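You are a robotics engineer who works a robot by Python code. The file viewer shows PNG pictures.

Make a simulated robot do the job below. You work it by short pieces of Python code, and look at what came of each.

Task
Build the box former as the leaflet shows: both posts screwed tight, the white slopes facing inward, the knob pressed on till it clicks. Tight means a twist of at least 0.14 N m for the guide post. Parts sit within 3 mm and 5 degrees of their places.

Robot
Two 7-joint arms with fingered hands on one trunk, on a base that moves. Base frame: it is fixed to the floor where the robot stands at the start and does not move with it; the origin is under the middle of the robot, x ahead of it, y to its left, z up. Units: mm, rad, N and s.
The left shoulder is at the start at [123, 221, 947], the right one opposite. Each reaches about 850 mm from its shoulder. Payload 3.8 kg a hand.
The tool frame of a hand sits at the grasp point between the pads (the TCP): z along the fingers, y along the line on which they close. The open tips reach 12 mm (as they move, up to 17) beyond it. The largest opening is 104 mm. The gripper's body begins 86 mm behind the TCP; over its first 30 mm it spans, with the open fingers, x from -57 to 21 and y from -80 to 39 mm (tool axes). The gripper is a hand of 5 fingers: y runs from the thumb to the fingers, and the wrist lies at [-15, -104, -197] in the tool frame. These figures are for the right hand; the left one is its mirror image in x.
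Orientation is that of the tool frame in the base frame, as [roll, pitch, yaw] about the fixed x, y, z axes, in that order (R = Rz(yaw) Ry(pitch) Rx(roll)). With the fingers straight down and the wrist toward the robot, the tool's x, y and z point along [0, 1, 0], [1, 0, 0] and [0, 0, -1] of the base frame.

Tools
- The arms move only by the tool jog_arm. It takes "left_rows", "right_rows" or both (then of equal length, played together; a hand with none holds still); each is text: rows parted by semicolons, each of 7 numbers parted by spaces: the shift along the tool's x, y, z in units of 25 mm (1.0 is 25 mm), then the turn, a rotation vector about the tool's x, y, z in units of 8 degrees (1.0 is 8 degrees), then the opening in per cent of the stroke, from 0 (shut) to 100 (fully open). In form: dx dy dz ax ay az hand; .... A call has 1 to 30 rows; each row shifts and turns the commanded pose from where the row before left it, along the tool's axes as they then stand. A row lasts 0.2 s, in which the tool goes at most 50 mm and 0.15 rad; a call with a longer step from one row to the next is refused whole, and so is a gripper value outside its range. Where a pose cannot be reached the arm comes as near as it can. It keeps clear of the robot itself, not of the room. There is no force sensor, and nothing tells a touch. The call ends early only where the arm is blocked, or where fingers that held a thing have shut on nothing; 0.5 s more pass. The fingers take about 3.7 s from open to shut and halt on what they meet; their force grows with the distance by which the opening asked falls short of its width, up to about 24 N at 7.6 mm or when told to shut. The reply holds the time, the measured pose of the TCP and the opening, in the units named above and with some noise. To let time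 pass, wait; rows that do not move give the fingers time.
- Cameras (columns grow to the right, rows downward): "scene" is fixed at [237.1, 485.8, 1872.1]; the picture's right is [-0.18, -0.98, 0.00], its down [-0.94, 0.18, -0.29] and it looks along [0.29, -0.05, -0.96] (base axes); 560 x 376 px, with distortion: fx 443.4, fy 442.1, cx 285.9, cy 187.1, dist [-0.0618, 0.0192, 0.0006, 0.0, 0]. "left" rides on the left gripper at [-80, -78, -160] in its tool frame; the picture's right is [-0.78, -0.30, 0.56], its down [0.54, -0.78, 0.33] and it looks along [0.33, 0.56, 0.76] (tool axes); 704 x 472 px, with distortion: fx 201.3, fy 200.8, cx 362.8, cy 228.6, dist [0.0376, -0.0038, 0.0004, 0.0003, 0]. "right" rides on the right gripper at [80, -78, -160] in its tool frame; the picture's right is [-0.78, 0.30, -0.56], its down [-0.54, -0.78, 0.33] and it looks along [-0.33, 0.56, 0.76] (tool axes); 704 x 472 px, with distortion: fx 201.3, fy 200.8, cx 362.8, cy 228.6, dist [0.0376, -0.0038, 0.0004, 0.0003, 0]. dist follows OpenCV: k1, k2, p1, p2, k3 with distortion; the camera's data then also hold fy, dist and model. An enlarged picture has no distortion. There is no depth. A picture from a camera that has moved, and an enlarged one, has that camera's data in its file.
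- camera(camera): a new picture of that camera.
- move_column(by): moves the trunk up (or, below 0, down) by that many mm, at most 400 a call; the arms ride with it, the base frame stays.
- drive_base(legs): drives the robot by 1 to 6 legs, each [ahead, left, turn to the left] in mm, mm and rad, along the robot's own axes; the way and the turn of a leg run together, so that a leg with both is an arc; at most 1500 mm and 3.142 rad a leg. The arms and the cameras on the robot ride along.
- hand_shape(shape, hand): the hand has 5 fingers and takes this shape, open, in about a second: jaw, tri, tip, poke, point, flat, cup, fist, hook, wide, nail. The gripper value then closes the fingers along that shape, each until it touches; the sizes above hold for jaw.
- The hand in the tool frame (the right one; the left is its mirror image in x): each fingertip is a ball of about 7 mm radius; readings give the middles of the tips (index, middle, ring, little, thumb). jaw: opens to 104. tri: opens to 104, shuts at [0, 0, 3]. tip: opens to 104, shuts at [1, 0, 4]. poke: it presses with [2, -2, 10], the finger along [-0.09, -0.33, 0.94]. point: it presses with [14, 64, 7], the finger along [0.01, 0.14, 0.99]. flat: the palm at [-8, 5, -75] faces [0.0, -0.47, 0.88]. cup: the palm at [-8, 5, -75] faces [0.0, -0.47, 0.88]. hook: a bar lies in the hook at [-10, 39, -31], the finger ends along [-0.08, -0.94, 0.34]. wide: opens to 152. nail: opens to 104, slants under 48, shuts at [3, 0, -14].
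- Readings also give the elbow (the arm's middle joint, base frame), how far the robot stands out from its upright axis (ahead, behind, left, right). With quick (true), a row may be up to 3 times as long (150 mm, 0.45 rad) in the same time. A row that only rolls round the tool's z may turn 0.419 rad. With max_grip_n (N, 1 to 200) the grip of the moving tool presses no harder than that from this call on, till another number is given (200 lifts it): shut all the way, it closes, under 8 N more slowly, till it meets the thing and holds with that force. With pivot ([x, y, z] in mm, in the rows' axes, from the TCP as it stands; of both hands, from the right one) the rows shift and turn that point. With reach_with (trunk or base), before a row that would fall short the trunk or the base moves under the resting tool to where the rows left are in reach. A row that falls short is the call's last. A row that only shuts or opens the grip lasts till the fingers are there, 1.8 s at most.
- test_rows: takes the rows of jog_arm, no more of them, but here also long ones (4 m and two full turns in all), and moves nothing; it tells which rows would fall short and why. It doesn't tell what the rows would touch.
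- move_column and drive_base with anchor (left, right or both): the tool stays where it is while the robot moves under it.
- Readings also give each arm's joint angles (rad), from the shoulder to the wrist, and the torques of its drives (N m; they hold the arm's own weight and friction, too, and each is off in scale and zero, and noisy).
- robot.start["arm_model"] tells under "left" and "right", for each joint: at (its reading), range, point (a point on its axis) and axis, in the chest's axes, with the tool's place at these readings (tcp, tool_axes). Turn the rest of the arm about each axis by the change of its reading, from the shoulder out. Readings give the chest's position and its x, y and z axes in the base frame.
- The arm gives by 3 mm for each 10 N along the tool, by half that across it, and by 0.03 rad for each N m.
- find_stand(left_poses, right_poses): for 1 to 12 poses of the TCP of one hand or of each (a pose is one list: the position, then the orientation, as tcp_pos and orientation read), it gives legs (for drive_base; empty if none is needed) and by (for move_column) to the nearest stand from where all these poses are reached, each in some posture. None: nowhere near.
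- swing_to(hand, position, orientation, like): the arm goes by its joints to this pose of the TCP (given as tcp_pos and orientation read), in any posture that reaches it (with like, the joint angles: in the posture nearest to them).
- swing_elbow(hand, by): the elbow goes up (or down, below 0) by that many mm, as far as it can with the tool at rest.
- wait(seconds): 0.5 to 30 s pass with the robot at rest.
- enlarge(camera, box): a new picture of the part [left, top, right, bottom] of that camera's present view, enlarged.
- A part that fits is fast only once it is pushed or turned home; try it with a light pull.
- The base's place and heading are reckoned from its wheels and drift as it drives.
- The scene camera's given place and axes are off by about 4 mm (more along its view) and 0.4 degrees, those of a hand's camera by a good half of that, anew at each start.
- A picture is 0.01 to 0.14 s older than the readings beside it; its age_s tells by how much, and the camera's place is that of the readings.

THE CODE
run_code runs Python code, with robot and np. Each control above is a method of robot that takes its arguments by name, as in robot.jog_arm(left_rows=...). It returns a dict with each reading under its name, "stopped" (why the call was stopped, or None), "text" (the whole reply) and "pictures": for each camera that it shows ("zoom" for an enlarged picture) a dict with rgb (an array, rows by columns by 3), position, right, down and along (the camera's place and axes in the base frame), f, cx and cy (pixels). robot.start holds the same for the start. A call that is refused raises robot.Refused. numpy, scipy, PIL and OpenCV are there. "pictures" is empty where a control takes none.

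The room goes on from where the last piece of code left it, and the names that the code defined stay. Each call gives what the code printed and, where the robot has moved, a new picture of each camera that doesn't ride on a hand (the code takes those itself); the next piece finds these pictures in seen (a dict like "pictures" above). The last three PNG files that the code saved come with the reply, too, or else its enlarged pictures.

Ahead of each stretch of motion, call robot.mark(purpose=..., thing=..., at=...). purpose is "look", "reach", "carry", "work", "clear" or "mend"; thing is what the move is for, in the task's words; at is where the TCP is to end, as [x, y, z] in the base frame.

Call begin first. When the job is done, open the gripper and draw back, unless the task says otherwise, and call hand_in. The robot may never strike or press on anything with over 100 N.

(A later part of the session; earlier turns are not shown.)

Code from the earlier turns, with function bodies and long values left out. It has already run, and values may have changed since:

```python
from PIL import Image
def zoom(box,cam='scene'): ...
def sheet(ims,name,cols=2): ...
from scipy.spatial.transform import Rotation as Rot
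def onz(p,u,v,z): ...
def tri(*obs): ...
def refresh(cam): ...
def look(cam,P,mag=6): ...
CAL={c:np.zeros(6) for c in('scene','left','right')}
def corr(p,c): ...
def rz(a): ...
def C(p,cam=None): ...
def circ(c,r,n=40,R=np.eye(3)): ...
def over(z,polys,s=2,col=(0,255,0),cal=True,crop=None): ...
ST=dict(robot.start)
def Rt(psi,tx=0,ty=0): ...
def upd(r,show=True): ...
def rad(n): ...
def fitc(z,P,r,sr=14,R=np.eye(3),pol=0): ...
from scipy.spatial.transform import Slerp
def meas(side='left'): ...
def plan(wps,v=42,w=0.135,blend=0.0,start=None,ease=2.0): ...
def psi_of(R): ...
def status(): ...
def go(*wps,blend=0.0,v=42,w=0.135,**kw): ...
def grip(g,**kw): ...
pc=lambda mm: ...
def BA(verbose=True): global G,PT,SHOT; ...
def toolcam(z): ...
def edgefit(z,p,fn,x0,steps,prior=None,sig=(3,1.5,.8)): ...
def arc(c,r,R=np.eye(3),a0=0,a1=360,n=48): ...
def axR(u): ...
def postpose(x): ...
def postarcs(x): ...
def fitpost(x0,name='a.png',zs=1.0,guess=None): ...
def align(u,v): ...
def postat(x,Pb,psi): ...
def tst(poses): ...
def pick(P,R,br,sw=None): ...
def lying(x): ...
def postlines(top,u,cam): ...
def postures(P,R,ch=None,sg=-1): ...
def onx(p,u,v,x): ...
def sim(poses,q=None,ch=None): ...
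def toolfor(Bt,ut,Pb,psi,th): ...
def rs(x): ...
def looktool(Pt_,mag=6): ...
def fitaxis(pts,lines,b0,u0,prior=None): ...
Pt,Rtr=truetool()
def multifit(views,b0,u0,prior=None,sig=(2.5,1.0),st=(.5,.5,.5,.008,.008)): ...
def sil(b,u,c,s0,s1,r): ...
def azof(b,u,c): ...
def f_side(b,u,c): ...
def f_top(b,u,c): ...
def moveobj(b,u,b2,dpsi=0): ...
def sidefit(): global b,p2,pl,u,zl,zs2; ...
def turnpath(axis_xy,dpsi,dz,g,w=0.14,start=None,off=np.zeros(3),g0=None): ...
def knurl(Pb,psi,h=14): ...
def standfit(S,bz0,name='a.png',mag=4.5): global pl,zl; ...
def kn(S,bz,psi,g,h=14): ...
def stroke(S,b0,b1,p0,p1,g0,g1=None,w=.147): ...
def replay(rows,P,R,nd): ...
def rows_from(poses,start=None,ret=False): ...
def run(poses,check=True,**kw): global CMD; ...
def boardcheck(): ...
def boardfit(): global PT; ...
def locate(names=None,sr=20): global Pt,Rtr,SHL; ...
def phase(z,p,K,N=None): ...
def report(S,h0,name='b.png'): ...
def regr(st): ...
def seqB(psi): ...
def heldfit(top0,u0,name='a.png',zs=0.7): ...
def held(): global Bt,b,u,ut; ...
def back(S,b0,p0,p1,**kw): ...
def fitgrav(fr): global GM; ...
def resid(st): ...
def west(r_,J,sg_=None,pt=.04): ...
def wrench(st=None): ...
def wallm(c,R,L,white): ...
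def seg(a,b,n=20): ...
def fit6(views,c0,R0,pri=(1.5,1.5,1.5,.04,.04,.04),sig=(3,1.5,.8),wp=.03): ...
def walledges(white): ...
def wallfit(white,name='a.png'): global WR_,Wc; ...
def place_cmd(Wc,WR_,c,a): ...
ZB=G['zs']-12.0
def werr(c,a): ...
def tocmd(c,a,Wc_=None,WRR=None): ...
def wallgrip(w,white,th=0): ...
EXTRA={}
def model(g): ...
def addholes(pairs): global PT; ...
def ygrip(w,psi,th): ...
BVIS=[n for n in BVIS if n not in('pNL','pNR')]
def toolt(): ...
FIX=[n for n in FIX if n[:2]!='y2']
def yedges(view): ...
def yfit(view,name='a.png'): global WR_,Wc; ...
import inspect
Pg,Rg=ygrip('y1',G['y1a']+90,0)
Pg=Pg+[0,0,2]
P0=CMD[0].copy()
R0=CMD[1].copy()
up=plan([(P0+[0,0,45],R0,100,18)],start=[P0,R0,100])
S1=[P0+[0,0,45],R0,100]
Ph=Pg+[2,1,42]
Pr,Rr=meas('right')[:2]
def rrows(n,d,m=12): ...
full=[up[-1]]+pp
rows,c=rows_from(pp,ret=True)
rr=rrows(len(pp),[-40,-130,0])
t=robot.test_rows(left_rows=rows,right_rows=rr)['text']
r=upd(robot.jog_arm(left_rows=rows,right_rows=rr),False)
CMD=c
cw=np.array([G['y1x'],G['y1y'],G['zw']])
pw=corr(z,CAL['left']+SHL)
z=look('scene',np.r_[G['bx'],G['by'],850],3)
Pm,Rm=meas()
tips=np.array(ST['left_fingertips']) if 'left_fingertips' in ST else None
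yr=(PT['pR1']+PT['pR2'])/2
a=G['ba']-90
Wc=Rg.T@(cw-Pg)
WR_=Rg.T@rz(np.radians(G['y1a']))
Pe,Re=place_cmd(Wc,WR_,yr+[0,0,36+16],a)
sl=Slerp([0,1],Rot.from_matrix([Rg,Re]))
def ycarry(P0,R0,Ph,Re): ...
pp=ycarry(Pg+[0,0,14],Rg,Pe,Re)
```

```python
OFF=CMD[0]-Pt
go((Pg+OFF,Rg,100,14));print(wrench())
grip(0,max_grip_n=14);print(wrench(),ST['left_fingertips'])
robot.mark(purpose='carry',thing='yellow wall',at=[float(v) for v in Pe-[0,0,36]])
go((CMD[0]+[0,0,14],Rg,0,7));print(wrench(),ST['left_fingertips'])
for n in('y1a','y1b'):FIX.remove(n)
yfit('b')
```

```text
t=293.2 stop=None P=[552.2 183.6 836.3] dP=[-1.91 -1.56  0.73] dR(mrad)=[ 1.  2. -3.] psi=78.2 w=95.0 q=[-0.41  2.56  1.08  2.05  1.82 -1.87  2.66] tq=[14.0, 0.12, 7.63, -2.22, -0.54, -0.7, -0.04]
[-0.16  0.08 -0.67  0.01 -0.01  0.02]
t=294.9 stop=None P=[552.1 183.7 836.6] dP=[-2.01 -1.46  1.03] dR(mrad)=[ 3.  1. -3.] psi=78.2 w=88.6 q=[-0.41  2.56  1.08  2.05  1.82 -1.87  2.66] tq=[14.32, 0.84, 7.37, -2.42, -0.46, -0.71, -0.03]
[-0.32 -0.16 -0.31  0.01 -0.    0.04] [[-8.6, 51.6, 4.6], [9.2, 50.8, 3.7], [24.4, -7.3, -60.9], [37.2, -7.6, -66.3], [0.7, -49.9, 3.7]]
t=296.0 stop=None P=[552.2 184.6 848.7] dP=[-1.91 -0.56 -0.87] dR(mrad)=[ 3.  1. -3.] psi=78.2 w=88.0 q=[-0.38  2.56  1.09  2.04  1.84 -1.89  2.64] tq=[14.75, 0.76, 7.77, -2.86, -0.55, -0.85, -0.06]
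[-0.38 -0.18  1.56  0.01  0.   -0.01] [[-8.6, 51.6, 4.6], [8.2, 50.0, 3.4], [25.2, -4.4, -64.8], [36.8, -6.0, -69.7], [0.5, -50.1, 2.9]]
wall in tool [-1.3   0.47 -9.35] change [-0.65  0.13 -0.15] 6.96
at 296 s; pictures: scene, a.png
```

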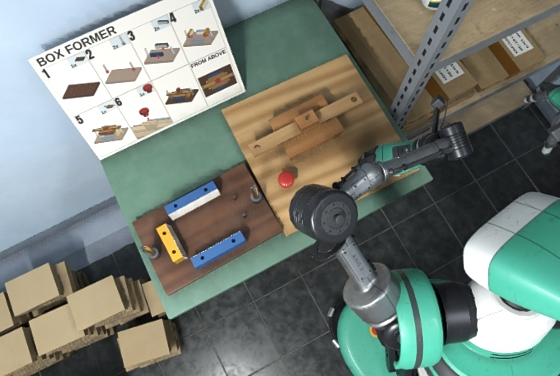

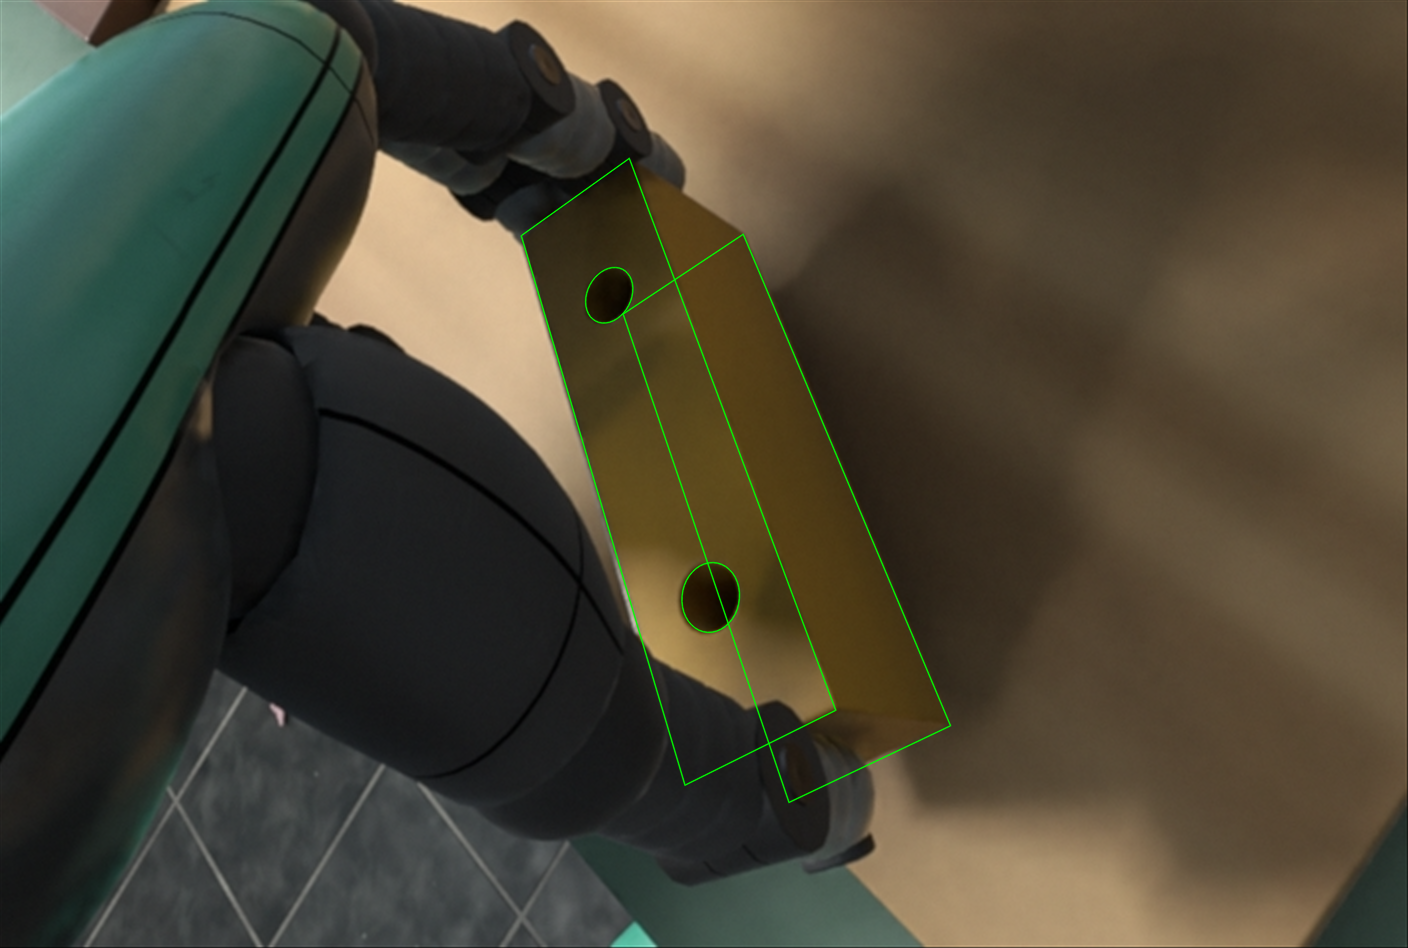

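```python
Pe,Re=place_cmd(Wc,WR_,yr+[0,0,36+16],a)
run(ycarry(CMD[0],CMD[1],Pe+[2,.5,0],Re))
boardfit();locate();yfit('b');a=G['ba']-90;yr=(PT['pR1']+PT['pR2'])/2;werr(yr,a);print(wrench())
z=looktool(Wc+WR_@[0,0,-15],3.2);p=toolcam(z);h=44.8
E=[(*arc([0,25,0],4.5),2),(*arc([0,-25,0],4.5),2),(*seg((11.4,-38,0),(11.4,43,0)),1),(*seg((11.4,-43,-36),(11.4,43,-36)),1.5),(*seg((-11.3,-10,0),(-11.3,40,0)),.6),(*seg((11.4,h,-4),(11.4,h,-36)),.6),(*seg((11.4,-h,-10),(11.4,-h,-36)),.4),(*seg((0,-h,-36),(11,-h,-36)),.4),(*seg((-10,h,0),(10,h,0)),.4)]
Wc,WR_,q=fit6([(z,p,E)],Wc,WR_,sig=(3,1.5,.8),wp=.03);werr(yr,a)
pw=corr(z,CAL['left']+SHL)
Image.fromarray(over(pw,wallm(Pt+Rtr@Wc,Rtr@WR_,90,-1)+[circ(np.r_[PT[n][:2],zz],4) for n in('pR1','pR2') for zz in (ZB,)],cal=False)).save('a.png')
```

```text
t=300.1 stop=None P=[513.9 546.7 883.9] dP=[-2.88 -1.79 -0.11] dR(mrad)=[0. 3. 0.] psi=19.8 w=88.0 q=[ 1.63  2.17 -0.94  2.09  1.64 -1.16  0.46] tq=[1.14, 2.99, 10.74, -1.84, -0.51, 0.73, -0.02]
board moved [-4.06 -9.65  1.92] n 5 res 0.29
used ['ph_l', 'bFR', 'bNL', 'bNR', 'yL2'] res 1.9 sh [-0.67  1.16 -0.03 -0.86 -0.09  0.74] true [512.85 547.76 885.25] true-cmd [-3.93 -0.73  1.24] rot [ 2.  1. -1.]
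wall in tool [-1.27  0.56 -8.97] change [ 0.09  0.35 -0.01] 6.92
bottom - target (board axes) [-0.89 -1.8  17.08] rot deg [ 0.05  0.49 -0.03]
[-0.98 -0.38  1.31 -0.    0.    0.04]
bottom - target (board axes) [-0.66 -2.06 17.48] rot deg [-0.07  0.06 -0.14]
at 300 s; pictures: scene, a.png
```

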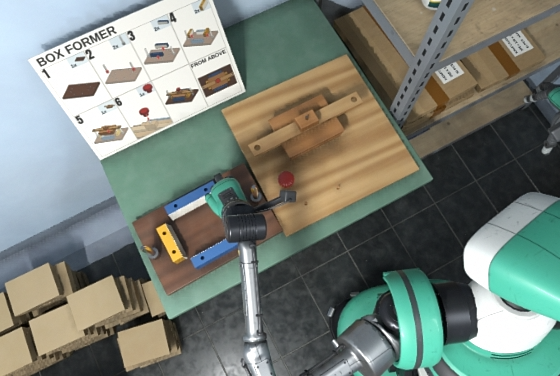

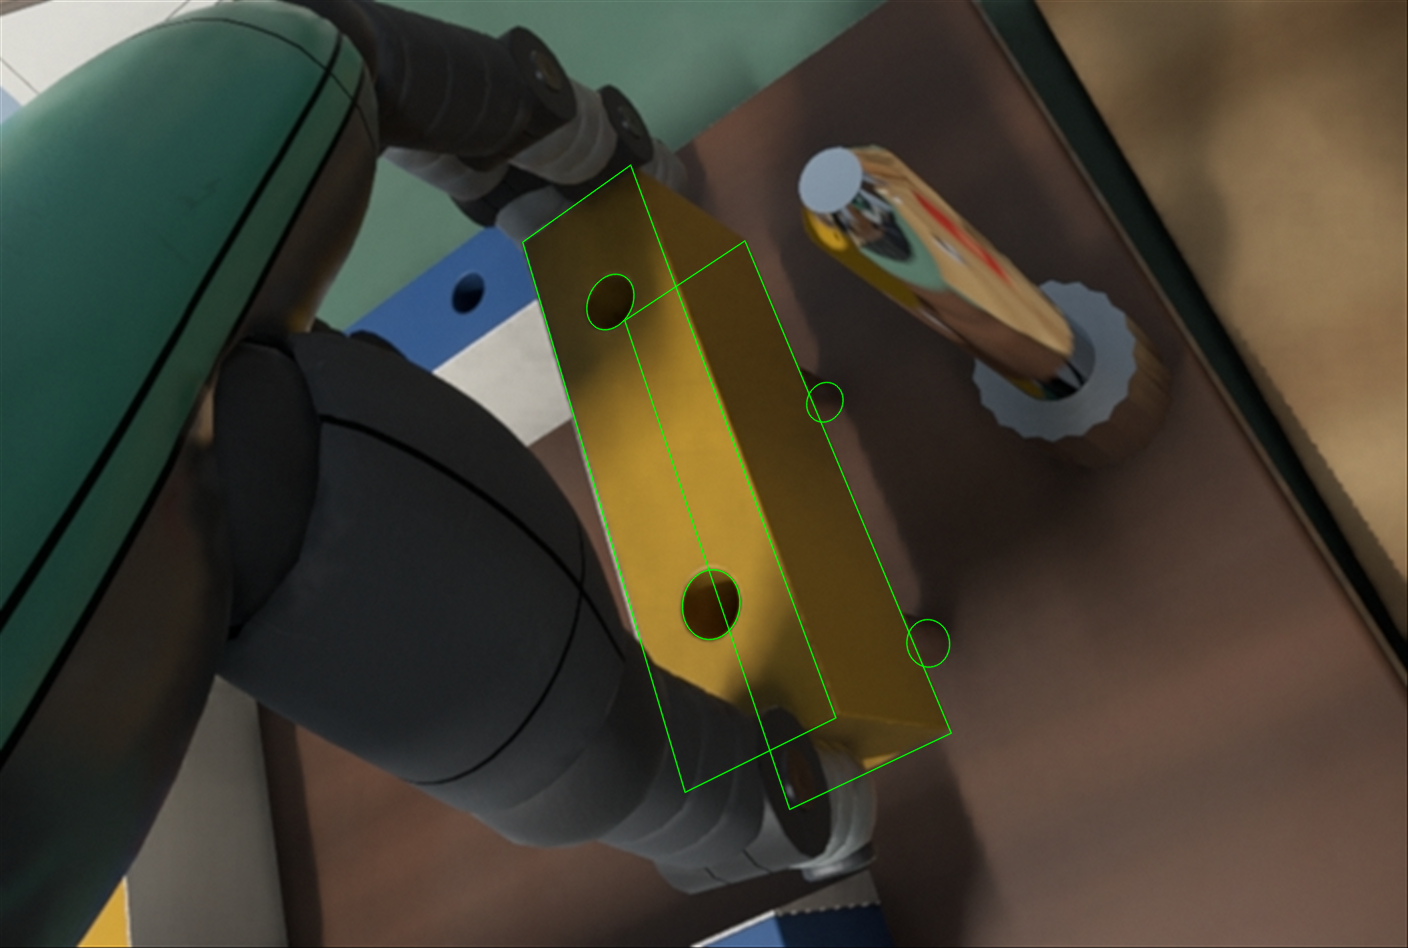

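```python
P,R=tocmd(yr+[0,0,36],a);P=P-[.5,.2,0];print(P,CMD[0])
go((P+[0,0,4],R,0,7),(P-[0,0,9],R,0,4));w_=wrench();print(w_)
if w_[2]>-6:
    go((P-[0,0,20.3],R,0,5));print(wrench())
    locate();yfit('b');werr(np.r_[yr[:2],ZB],a)
```

```text
[518.41 548.37 866.53] [516.78 548.49 884.01]
t=302.3 stop=None P=[516.2 549.2 857.7] dP=[-2.02  0.81  0.17] dR(mrad)=[ 0.  6. -2.] psi=19.8 w=86.8 q=[ 1.62  2.18 -1.01  2.12  1.59 -1.08  0.48] tq=[1.54, 3.63, 10.32, -2.11, -0.74, 1.23, -0.08]
[ 1.66  1.03  0.67 -0.01 -0.   -0.06]
t=303.5 stop=None P=[517.1 546.7 848.4] dP=[-1.27 -1.71  2.37] dR(mrad)=[ 3.  3. -2.] psi=19.8 w=86.6 q=[ 1.63  2.19 -1.04  2.13  1.57 -1.06  0.49] tq=[-0.33, 2.78, 7.95, -1.05, -0.56, 0.83, -0.02]
[ 2.64  0.31 -5.3   0.   -0.01  0.03]
used ['ph_l', 'bNL', 'bNR'] res 1.9 sh [-0.29  1.14 -0.2  -0.49  0.4  -0.27] true [516.03 547.7  849.12] true-cmd [-2.34 -0.71  3.09] rot [ 4.  2. -3.]
wall in tool [-0.78  0.22 -8.55] change [ 0.11 -0.08  0.28] 6.62
bottom - target (board axes) [ 0.05  0.85 -0.67] rot deg [0.09 0.02 0.13]
at 304 s; pictures: scene, a.png
```

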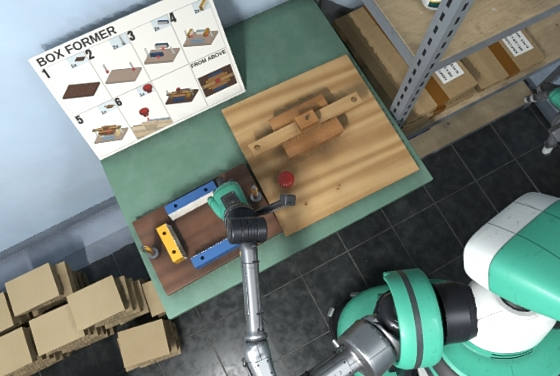

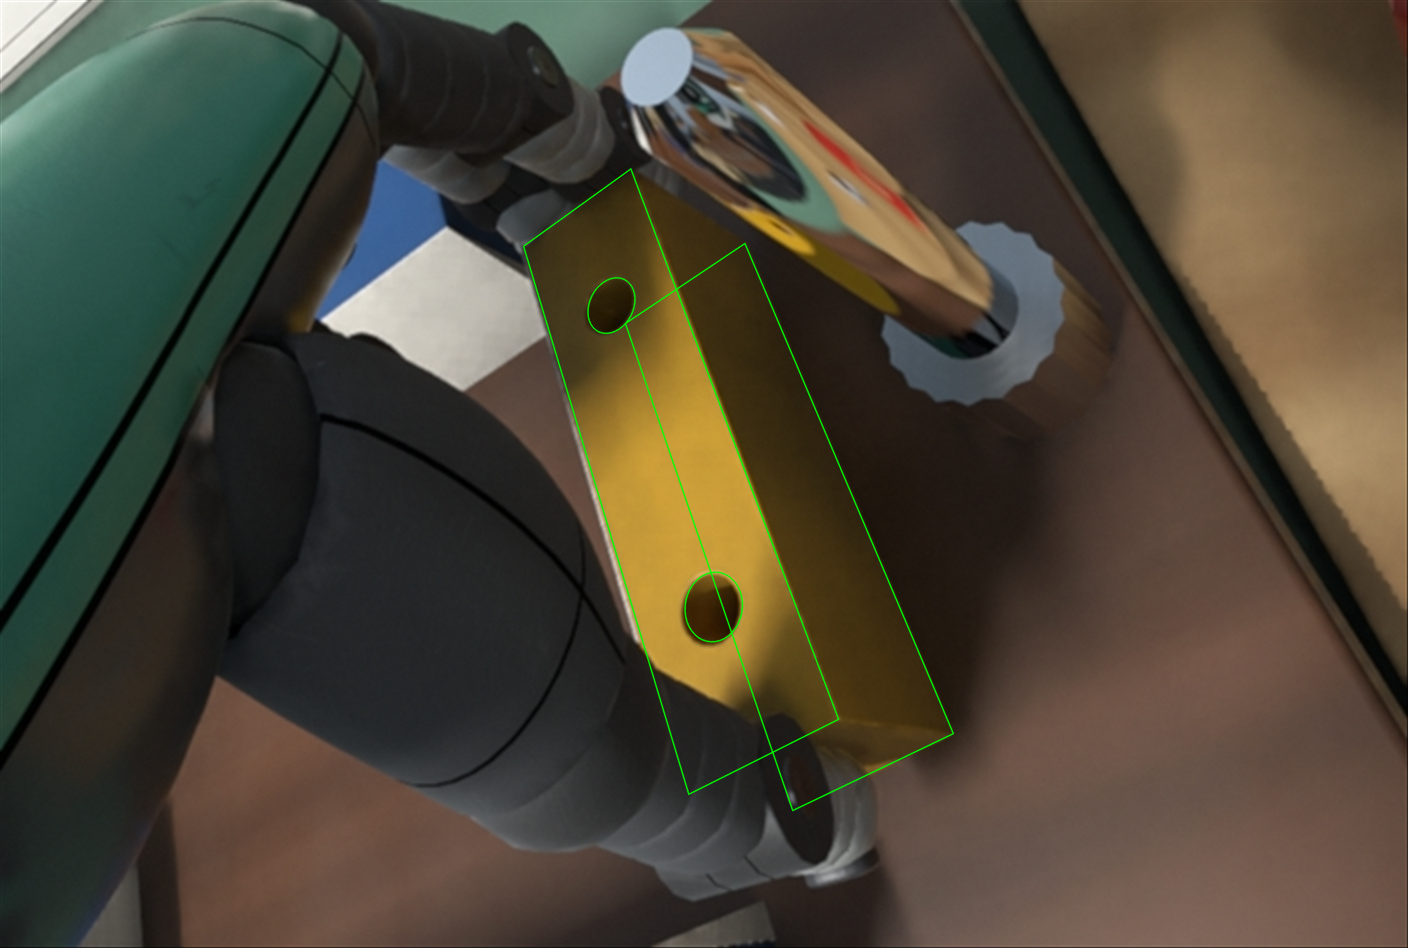

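```python
refresh('scene');refresh('left')
uc=np.array([G['ux'],G['uy'],865.])
zs=look('scene',uc,4);zl=look('left',uc,4);zk=look('left',[564.5,425,830],6);zk2=look('scene',[564.5,425,830],6)
Image.fromarray(zs['rgb']).resize((1120,752),Image.LANCZOS).save('a.png')
sheet([zl['rgb'],zk['rgb'],zk2['rgb'],look('left',uc+[0,0,10],6)['rgb']],'b.png')
z1=zoom([75,85,175,152],'scene');z2=zoom([155,45,255,112],'scene')
sheet([np.array(Image.fromarray(q['rgb']).resize((840,564),Image.LANCZOS)) for q in(z1,z2)],'c.png')
```

```text
at 304 s; pictures: a.png, b.png, c.png
```

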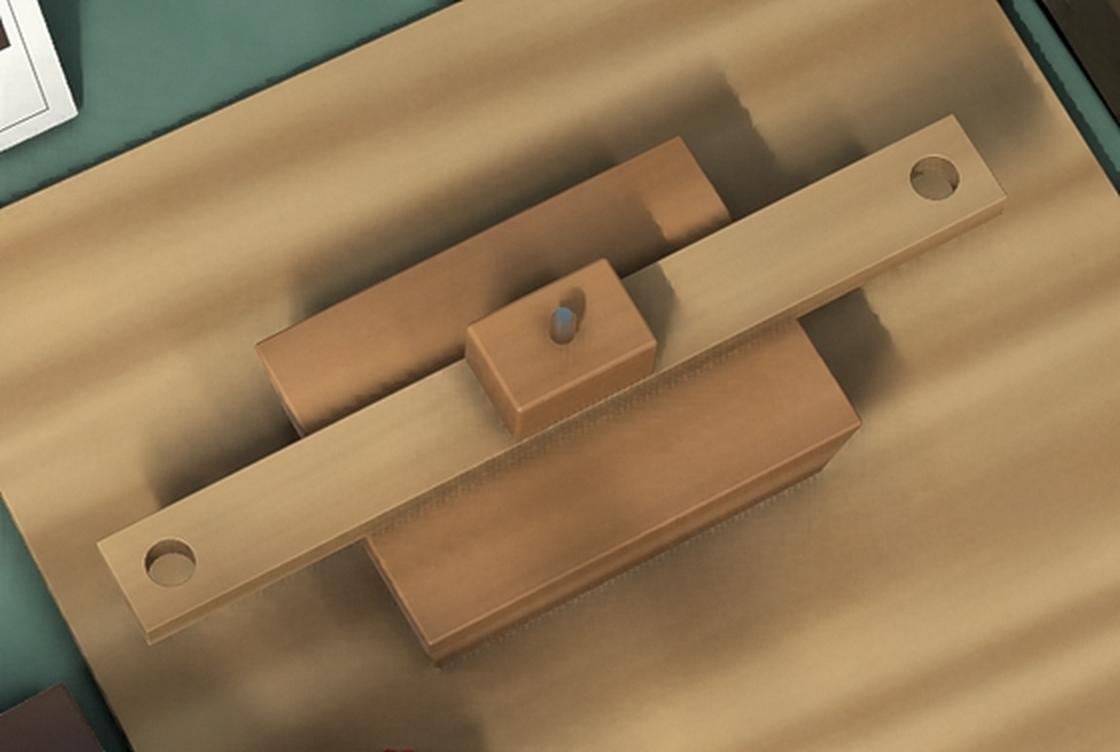

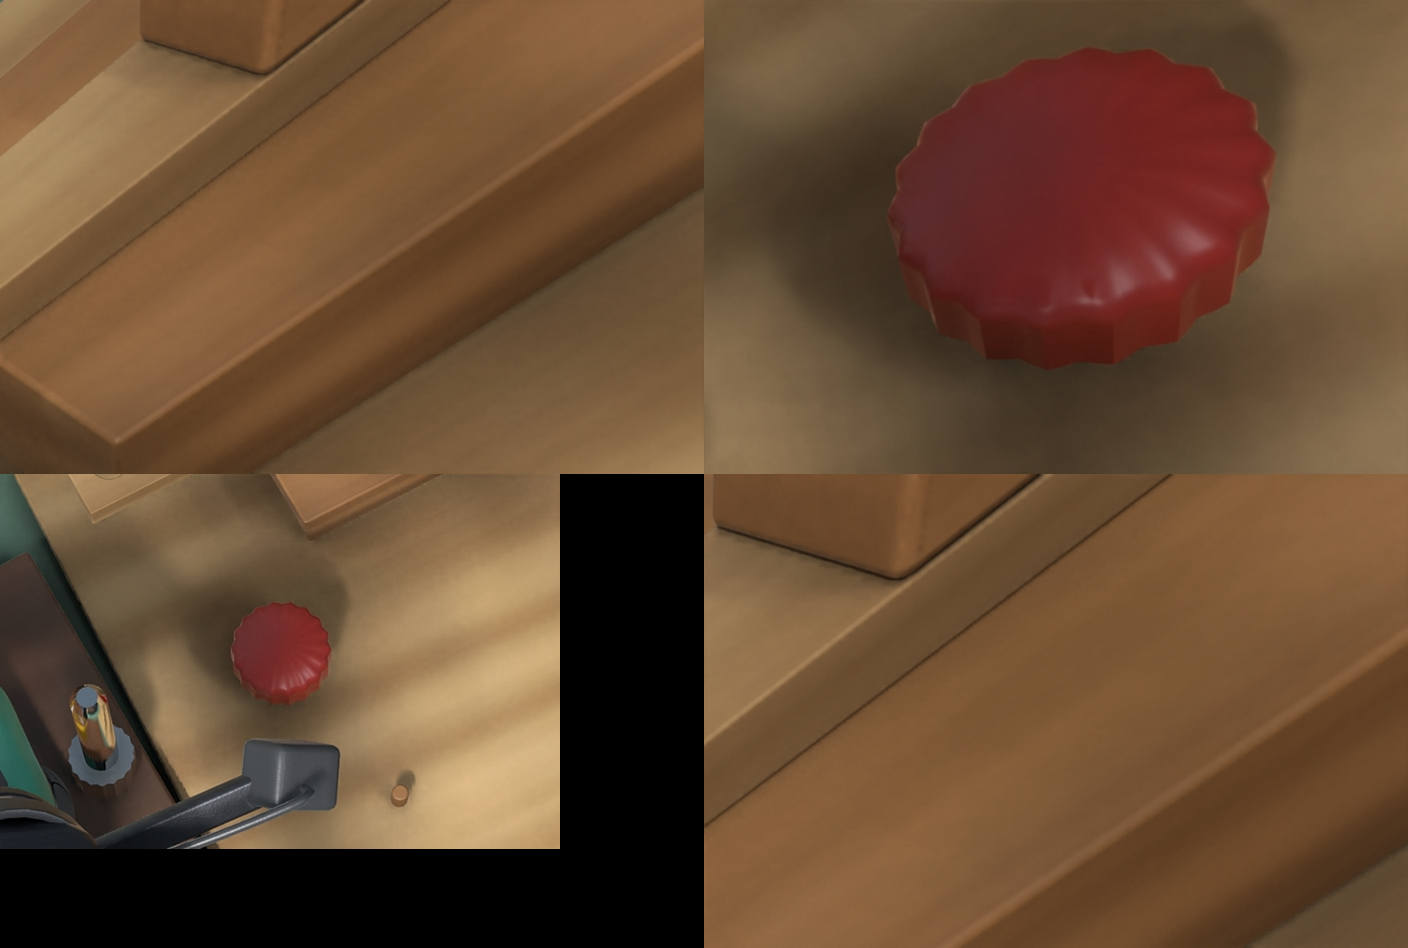

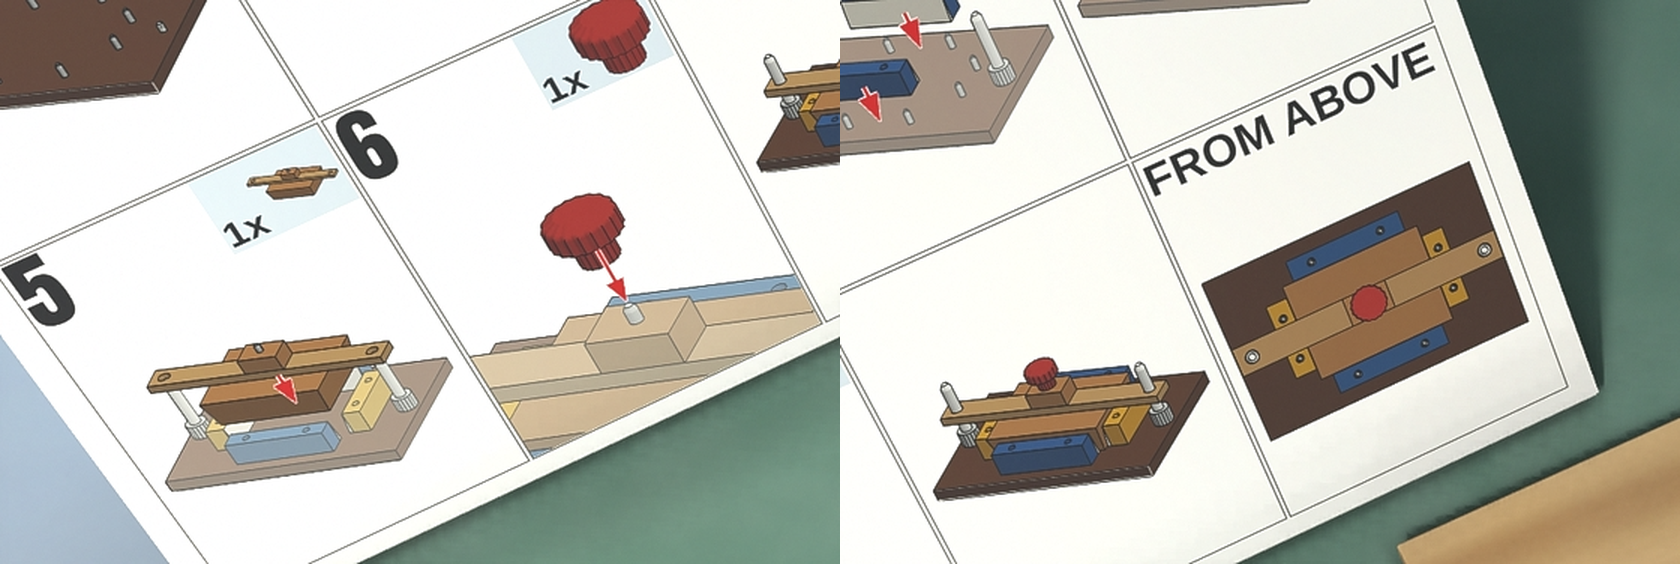

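```python
Ru=rz(np.radians(G['ua']));ps=C(zs)
loc=lambda X:np.round(Ru.T@(X-[G['ux'],G['uy'],0]),1)
for nm,zz,pts in [('grip',886,[(468,328),(607,258),(657,342),(519,410)]),('bar',864.9,[(97,543),(952,114),(1006,197),(147,633)]),('block',854,[(256,346),(680,136),(861,423),(431,645)]),('bot',809.3,[(438,666),(822,470)])]:
    print(nm,[loc(onz(ps,u/2-.25,v/2-.25,zz)) for u,v in pts])
pl=corr(zl,CAL['left']+SHL)
X,e=tri((ps,431/2-.25,645/2-.25),(pl,117,443));print('block corner',loc(X),e)
X,e=tri((ps,515/2-.25,441/2-.25),(pl,265,74));print('grip foot',loc(X),e)
Rb=rz(np.radians(G['ba']));bo=np.array([G['bx'],G['by'],0])
for n in('studR','studL'):
    P=np.r_[PT[n][:2],922];z1=look('scene',P);uv,s,q,_,_=fitc(z1,P,4,10,pol=1);print(n,'scene',Rb.T@(onz(C(z1),*uv,922)-bo),s,q)
    if n=='studR':
        z2=look('left',P);uv2,s,q,_,_=fitc(z2,P,4,30,pol=1);X,e=tri((C(z1),*uv),(corr(z2,CAL['left']+SHL),*uv2));print(Rb.T@(X-bo),e,s,q)
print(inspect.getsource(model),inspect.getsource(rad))
KV=[(zk,corr(zk,CAL['left']+SHL)),(zk2,C(zk2))]
```

```text
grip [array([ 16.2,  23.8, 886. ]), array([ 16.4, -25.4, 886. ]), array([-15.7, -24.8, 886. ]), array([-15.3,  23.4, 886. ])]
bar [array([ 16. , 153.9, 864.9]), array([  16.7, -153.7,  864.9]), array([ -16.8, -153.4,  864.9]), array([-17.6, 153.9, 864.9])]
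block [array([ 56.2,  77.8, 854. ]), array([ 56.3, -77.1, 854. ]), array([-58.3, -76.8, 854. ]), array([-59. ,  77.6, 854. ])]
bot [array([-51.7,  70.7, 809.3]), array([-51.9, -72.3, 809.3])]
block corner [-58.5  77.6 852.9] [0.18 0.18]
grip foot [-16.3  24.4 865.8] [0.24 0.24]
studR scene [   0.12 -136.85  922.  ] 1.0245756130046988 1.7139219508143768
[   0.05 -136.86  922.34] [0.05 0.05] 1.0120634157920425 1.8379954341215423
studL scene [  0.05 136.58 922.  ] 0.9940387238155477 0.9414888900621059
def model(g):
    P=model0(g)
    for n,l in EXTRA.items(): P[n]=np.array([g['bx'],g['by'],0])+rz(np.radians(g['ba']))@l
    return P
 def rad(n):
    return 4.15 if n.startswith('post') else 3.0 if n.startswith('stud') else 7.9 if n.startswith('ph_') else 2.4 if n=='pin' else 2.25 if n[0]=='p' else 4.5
at 304 s; pictures: 1812_zoom.png, 1813_zoom.png, 1814_zoom.png
```

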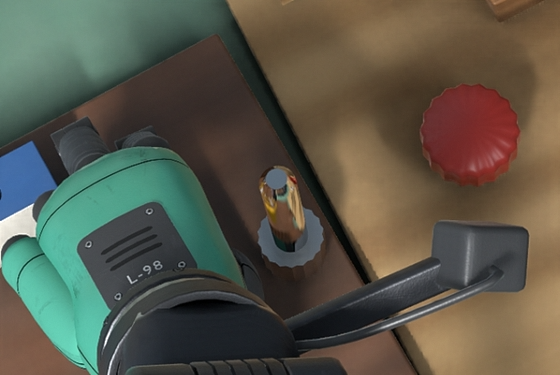

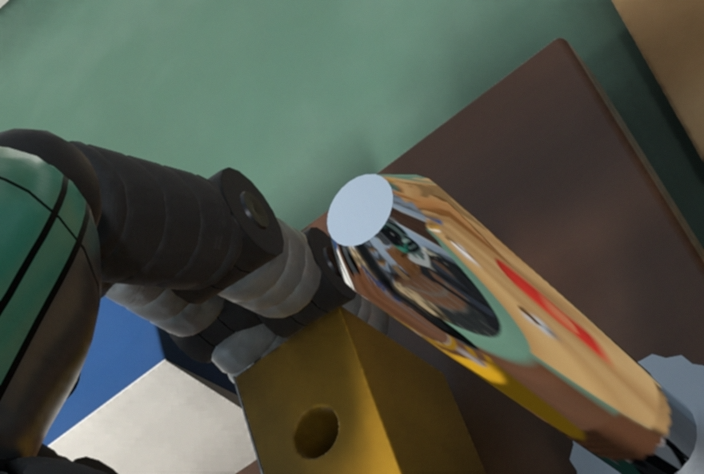

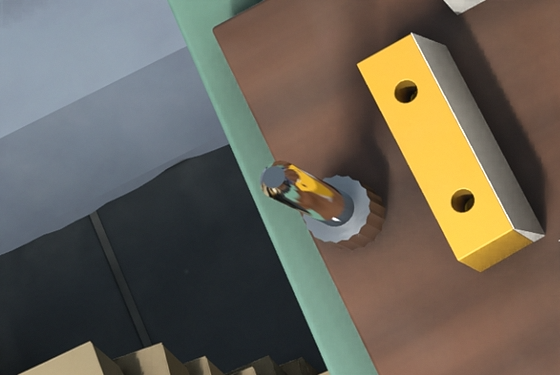

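```python
EXTRA['postR']=np.array([0.05,-136.86,922.3]);EXTRA['postL']=np.array([0.05,136.7,922.3]);PT=model(G)
P0=CMD[0].copy();R0=CMD[1].copy()
Rg=Rt(G['ua']);Pg=np.array([G['ux'],G['uy'],873.5])-Rg@[0,0,3.3];Ph=Pg+[2,1,45]
up=plan([(P0+[0,0,45],R0,100,18)],start=[P0,R0,100]);S1=[P0+[0,0,45],R0,100]
pp=plan([(np.r_[P0[:2],950],R0,90,28),(np.r_[P0[:2]*.3+Ph[:2]*.7,955],Rg,pc(54)),(Ph+[0,0,16],Rg,pc(54)),(Ph,Rg,pc(54),16)],blend=1.0,start=S1)
print(np.round([p[0] for p in pp]),tst(up+pp+[(Pg,Rg,50)]))
robot.mark(purpose='clear',thing='yellow wall',at=[float(v) for v in S1[0]])
grip(100);run(up)
robot.mark(purpose='reach',thing='punch',at=[float(v) for v in Pg])
run(pp)
for n in('pR1','pR2'): FIX.remove(n);BVIS.remove(n)
boardfit();addholes([('yR1','pR1'),('yR2','pR2')]);FIX.append('postR');BVIS.append('postR');locate(FIX+['pin'])
def punchm(c,R):
    f=lambda hx,hy,z:np.array([c+R@np.array([a*hx,b*hy,z]) for a,b in((1,1),(1,-1),(-1,-1),(-1,1),(1,1))])
    return [f(16.3,153.7,0),f(16,24.2,21.5),f(57.5,77.5,-12),circ(c+R@[0,136.9,0],7.9,R=R),circ(c+R@[0,-136.9,0],7.9,R=R),circ(c+R@[0,0,36.2],2.4,R=R)]
z=look('left',uc,2.2);pw=corr(z,CAL['left']+SHL)
Image.fromarray(over(pw,punchm(np.r_[uc[:2],864.9],Ru),cal=False)).save('a.png')
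z=look('scene',np.r_[G['bx'],G['by'],850],3);Image.fromarray(z['rgb']).save('b.png');print(ST['left_fingertips'])
```

```text
[[518. 548. 898.]
 [518. 548. 917.]
 [523. 543. 939.]
 [539. 525. 950.]
 [564. 496. 952.]
 [590. 466. 953.]
 [616. 437. 954.]
 [642. 407. 952.]
 [668. 378. 946.]
 [686. 358. 935.]
 [692. 351. 926.]
 [692. 351. 922.]] ok
t=305.2 stop=None P=[518.  548.3 845.2] dP=[-0.37 -0.11 -0.83] dR(mrad)=[ 1.  5. -2.] psi=19.8 w=101.0 q=[ 1.63  2.19 -1.05  2.13  1.57 -1.05  0.5 ] tq=[1.53, 3.28, 10.21, -1.47, -0.44, 0.67, -0.04]
t=306.5 stop=None P=[517.6 547.6 890.4] dP=[-0.66 -0.92 -0.63] dR(mrad)=[ 1.  5. -2.] psi=19.8 w=101.0 q=[ 1.62  2.15 -0.91  2.07  1.64 -1.18  0.46] tq=[1.52, 3.21, 10.13, -1.85, -0.36, 0.72, -0.07]
t=309.4 stop=None P=[689.7 350.  921. ] dP=[-1.81 -0.7  -0.89] dR(mrad)=[ 5.  1. -0.] psi=18.2 w=54.2 q=[ 1.67  1.01 -0.62  1.81  0.95 -1.87  0.8 ] tq=[14.83, 2.32, 9.0, 1.13, -0.67, 0.71, -0.05]
board moved [-4.04 -9.66  1.93] n 6 res 0.27
yR1 off pin [0.25 0.01 0.  ] 3.47
yR2 off pin [0.27 0.12 0.  ] 3.42
used ['ph_l', 'ph_r', 'bFR', 'yR1', 'yR2', 'postR', 'pin'] res 1.1 sh [-0.49 -0.12 -0.14 -0.39 -0.44  0.83] true [688.97 349.73 922.03] true-cmd [-2.54 -0.97  0.14] rot [ 7.  1. -0.]
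[[-8.8, 33.8, 3.7], [8.3, 33.0, 4.3], [25.4, -7.4, -55.5], [35.9, -9.4, -62.6], [-0.1, -35.3, 2.8]]
at 309 s; pictures: scene, a.png, b.png
```

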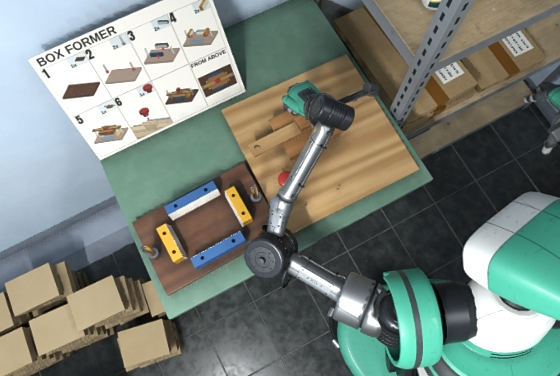

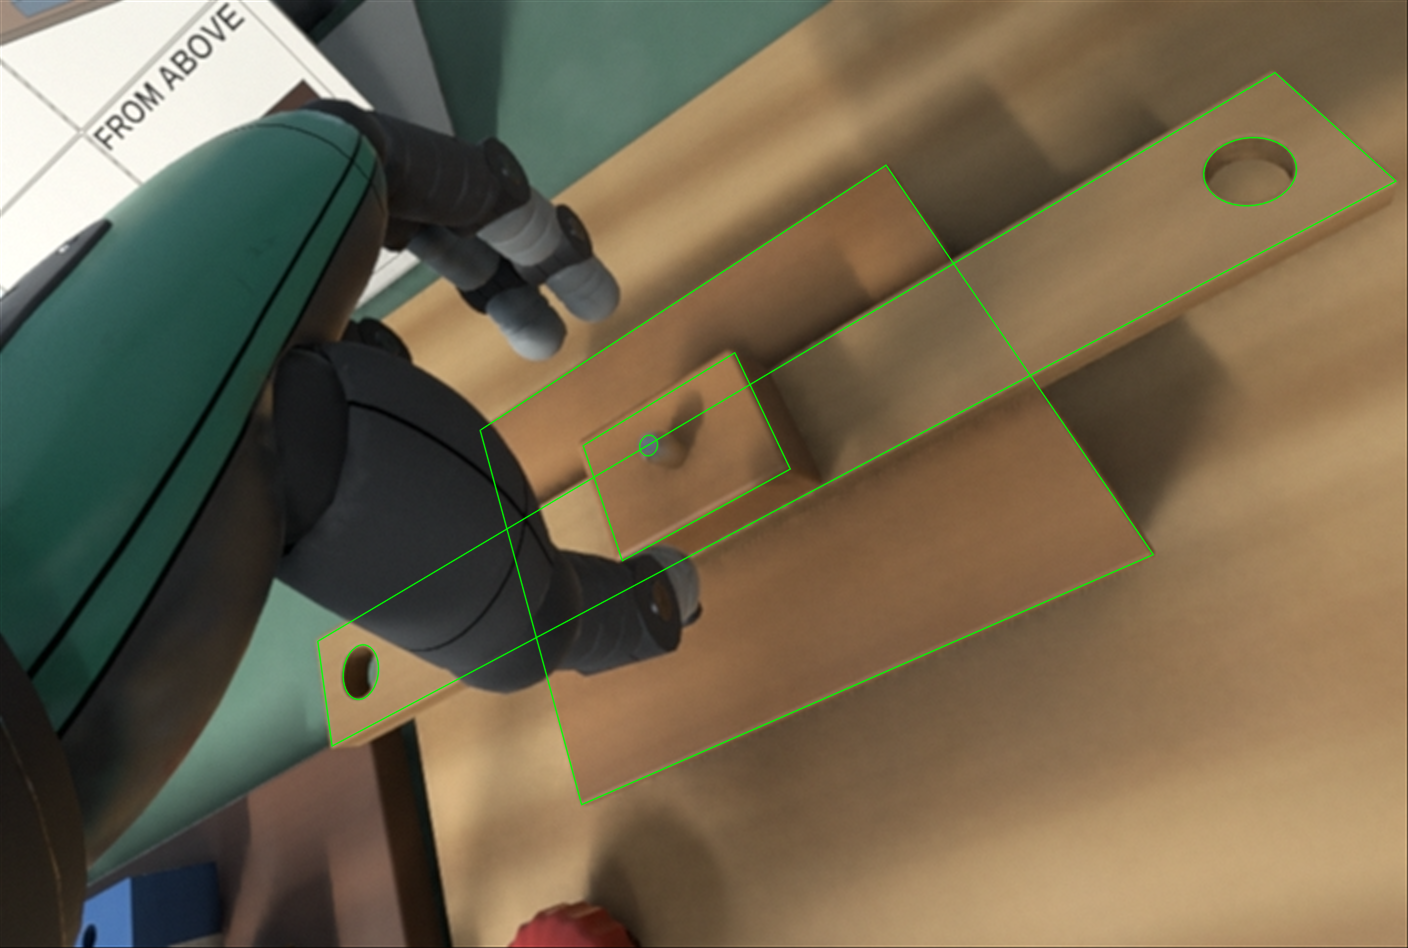

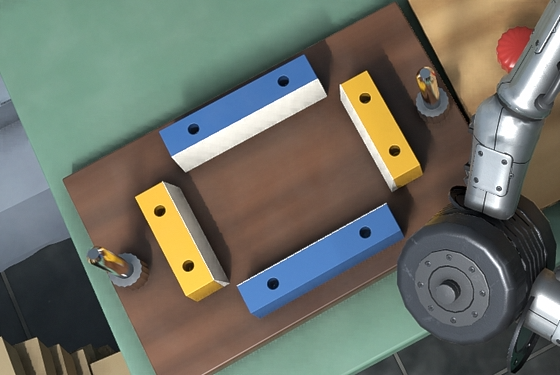

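```python
OFF=CMD[0]-Pt
Pg=np.array([G['ux'],G['uy'],872.5])-Rg@[0,-.4,3.3]
Wc=Rg.T@(np.r_[uc[:2],864.9]-Pg);WR_=Rg.T@Ru
bc=np.array([G['bx'],G['by'],922.3+12]);Pe,Re=place_cmd(Wc,WR_,bc+[0,0,14],G['ba']);print(Wc,Pe)
def pcarry(P0,R0,Ph,Re):
    sl=Slerp([0,1],Rot.from_matrix([R0,Re]))
    return plan([(np.r_[P0[:2],935],R0,0,18),(np.r_[P0[:2]*.8+Ph[:2]*.2,1010],sl(.2).as_matrix(),0,24),(np.r_[P0[:2]*.15+Ph[:2]*.85,1010],sl(.9).as_matrix(),0,26),(np.r_[Ph[:2],995],Re,0,18),(Ph,Re,0,12)],blend=1.5,start=[P0,R0,0],ease=2.5)
pp=pcarry(Pg+[0,0,14],Rg,Pe,Re);Rb=rz(np.radians(G['ba']));bo=np.array([G['bx'],G['by'],0])
print(np.round([np.r_[(Rb.T@(p[0]-bo))[:2],p[0][2]-(Pg[2]-809.3)] for p in pp]).T)
t=tst([(Pg,Rg,0)]+pp[::2]+[(Pe-[0,0,72],Re,0)]);print(len(pp),t);assert t=='ok'
Rc_=Rg@Rtr.T@CMD[1]
go((Pg+OFF,Rc_,pc(48),14));print(wrench())
grip(0,max_grip_n=22);print(wrench(),ST['left_fingertips'])
robot.mark(purpose='carry',thing='punch',at=[float(v) for v in Pe-[0,0,70]])
go((CMD[0]+[0,0,14],CMD[1],0,5));print(wrench(),ST['left_fingertips'])
for n in('ph_l','ph_r'):FIX.remove(n)
z=looktool(Wc,2);p=toolcam(z)
Image.fromarray(over(p,punchm(Wc,WR_),cal=False)).save('a.png')
```

```text
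[-0.  -0.4 10.9] [485.62 632.29 959.2 ]
[[  98.   98.   98.   96.   92.   88.   83.   78.   71.   64.   57.   50.   42.   35.   28.   21.   15.    9.    5.    2.    1.    0.    0.    0.]
 [-335. -335. -333. -326. -314. -299. -283. -264. -243. -218. -193. -169. -144. -119.  -94.  -70.  -49.  -30.  -15.   -5.   -0.   -0.   -0.   -0.]
 [ 827.  838.  855.  873.  891.  908.  925.  937.  943.  944.  944.  944.  944.  944.  944.  943.  941.  937.  932.  924.  914.  902.  895.  893.]]
24 ok
t=311.5 stop=None P=[691.3 350.1 877.3] dP=[-1.19 -0.79  1.41] dR(mrad)=[ 2. -4.  1.] psi=18.2 w=47.9 q=[ 1.53  1.07 -0.61  1.88  0.94 -1.77  0.85] tq=[14.21, 3.24, 9.61, 1.22, -0.67, 0.55, -0.01]
[-1.01 -0.07  0.84 -0.01 -0.    0.06]
t=313.3 stop=None P=[691.5 350.4 876.9] dP=[-0.99 -0.49  1.01] dR(mrad)=[ 2. -4.  1.] psi=18.2 w=26.1 q=[ 1.53  1.07 -0.61  1.88  0.94 -1.77  0.85] tq=[15.4, 2.25, 9.27, 1.07, -0.43, 0.44, -0.07]
[-1.8  -0.44  0.99 -0.01  0.01 -0.01] [[-8.7, 19.9, 4.7], [8.7, 20.6, 3.5], [24.5, -6.7, -61.3], [36.4, -7.3, -66.4], [-0.7, -23.6, 3.2]]
t=314.6 stop=None P=[692.6 350.8 889.9] dP=[ 0.14 -0.19  0.01] dR(mrad)=[ 2. -2.  1.] psi=18.2 w=26.0 q=[ 1.57  1.05 -0.61  1.86  0.95 -1.8   0.83] tq=[18.64, 2.52, 12.01, 1.31, -1.23, 1.07, -0.03]
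[-0.7   0.57  7.58 -0.01  0.01 -0.03] [[-8.3, 20.6, 4.1], [8.7, 20.6, 3.5], [24.6, -5.1, -64.7], [36.8, -5.8, -69.6], [-0.7, -21.9, 3.0]]
at 315 s; pictures: scene, a.png
```

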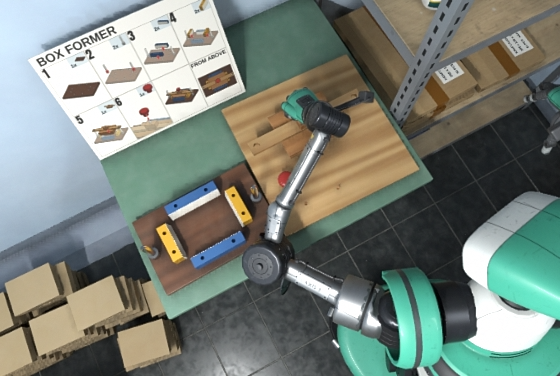

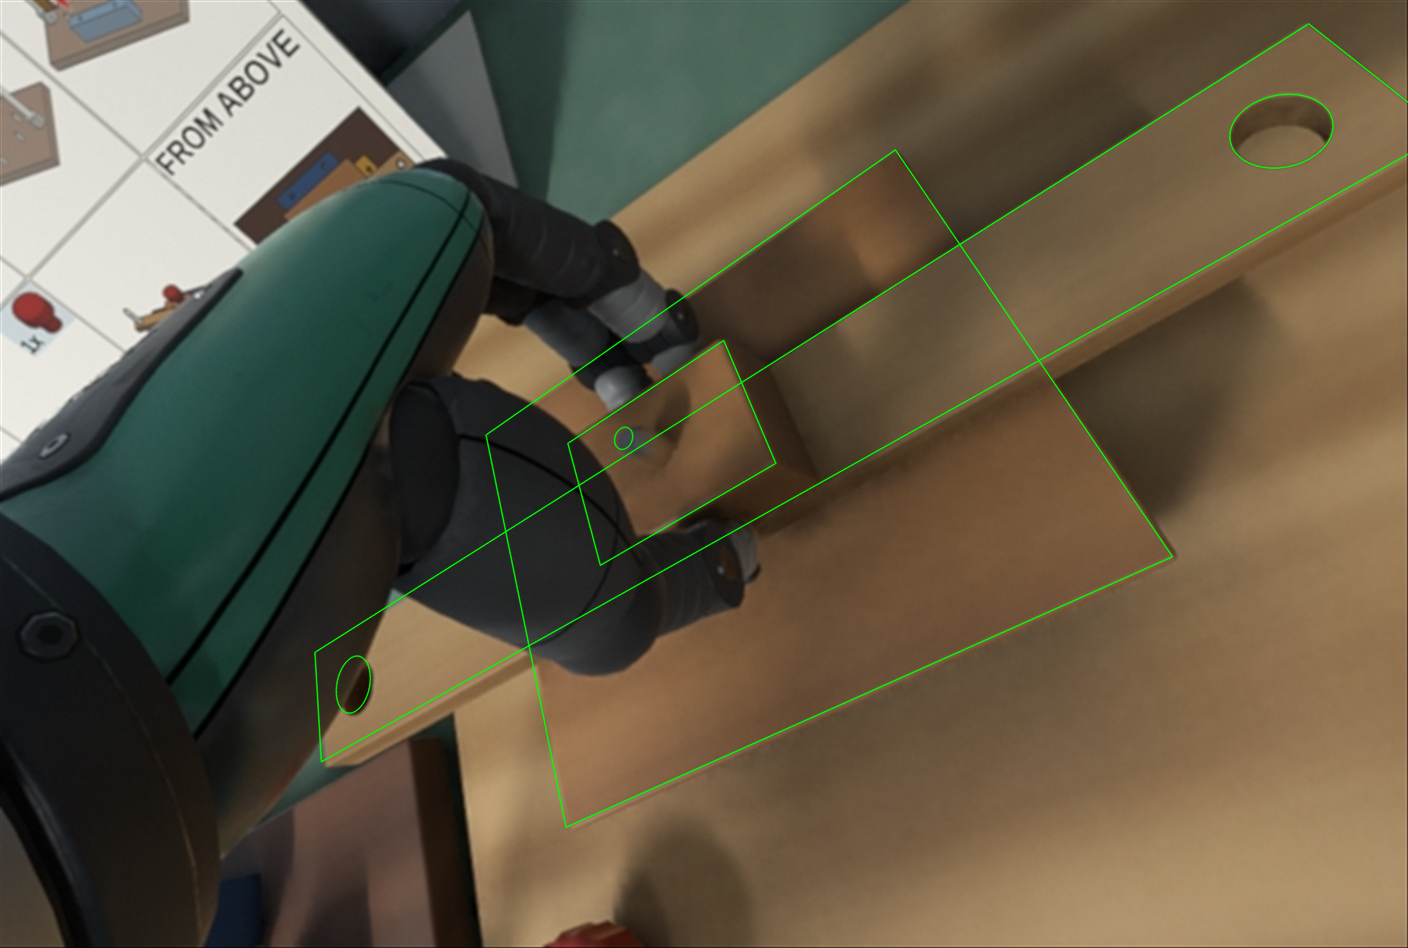

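```python
def pedges():
    return [(*arc([0,-136.9,0],7.9),2),(*seg((-16.3,-150,0),(-16.3,-30,0),30),1),(*seg((16.3,-150,0),(16.3,-30,0),30),1),(*seg((-16.3,75,0),(-16.3,150,0)),1),(*seg((-57.6,-75,-12),(-57.6,75,-12),30),1.5),(*seg((57.6,-75,-12),(57.6,-5,-12)),1),(*seg((-55,-77.5,-12),(-20,-77.5,-12)),.7),(*seg((55,-77.5,-12),(25,-77.5,-12)),.7),(*seg((-55,77.5,-12),(-20,77.5,-12)),.7),(*arc([0,136.9,0],7.9,a0=130,a1=280,n=24),1),(*seg((-14,-24.2,21.8),(14,-24.2,21.8)),.7)]
def pfit(name='a.png'):
    global Wc,WR_
    z=looktool(Wc+WR_@[0,-8,0],2);p=toolcam(z);R0_=WR_
    Wc,WR_,q=fit6([(z,p,pedges())],Wc,WR_,sig=(2.5,1.3,.8));print('punch in tool',Wc,'change',np.degrees(Rot.from_matrix(R0_.T@WR_).as_rotvec()),round(q,2))
    if name:Image.fromarray(over(p,punchm(Wc,WR_),cal=False)).save(name)
pfit();r=upd(robot.wait(seconds=0.5),False);status();pfit()
```

```text
punch in tool [ 0.12 -1.16 11.56] change [-0.15 -0.79  0.2 ] 12.25
t=315.1 stop=None P=[692.7 350.8 889.7] dP=[ 0.24 -0.19 -0.19] dR(mrad)=[ 2. -2.  1.] psi=18.2 w=26.0 q=[ 1.57  1.05 -0.61  1.86  0.95 -1.8   0.83] tq=[18.03, 3.27, 11.98, 1.51, -1.25, 1.13, 0.01]
punch in tool [ 0.15 -1.22 11.57] change [ 0.17 -0.07 -0.  ] 12.3
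at 315 s; pictures: scene, a.png
```

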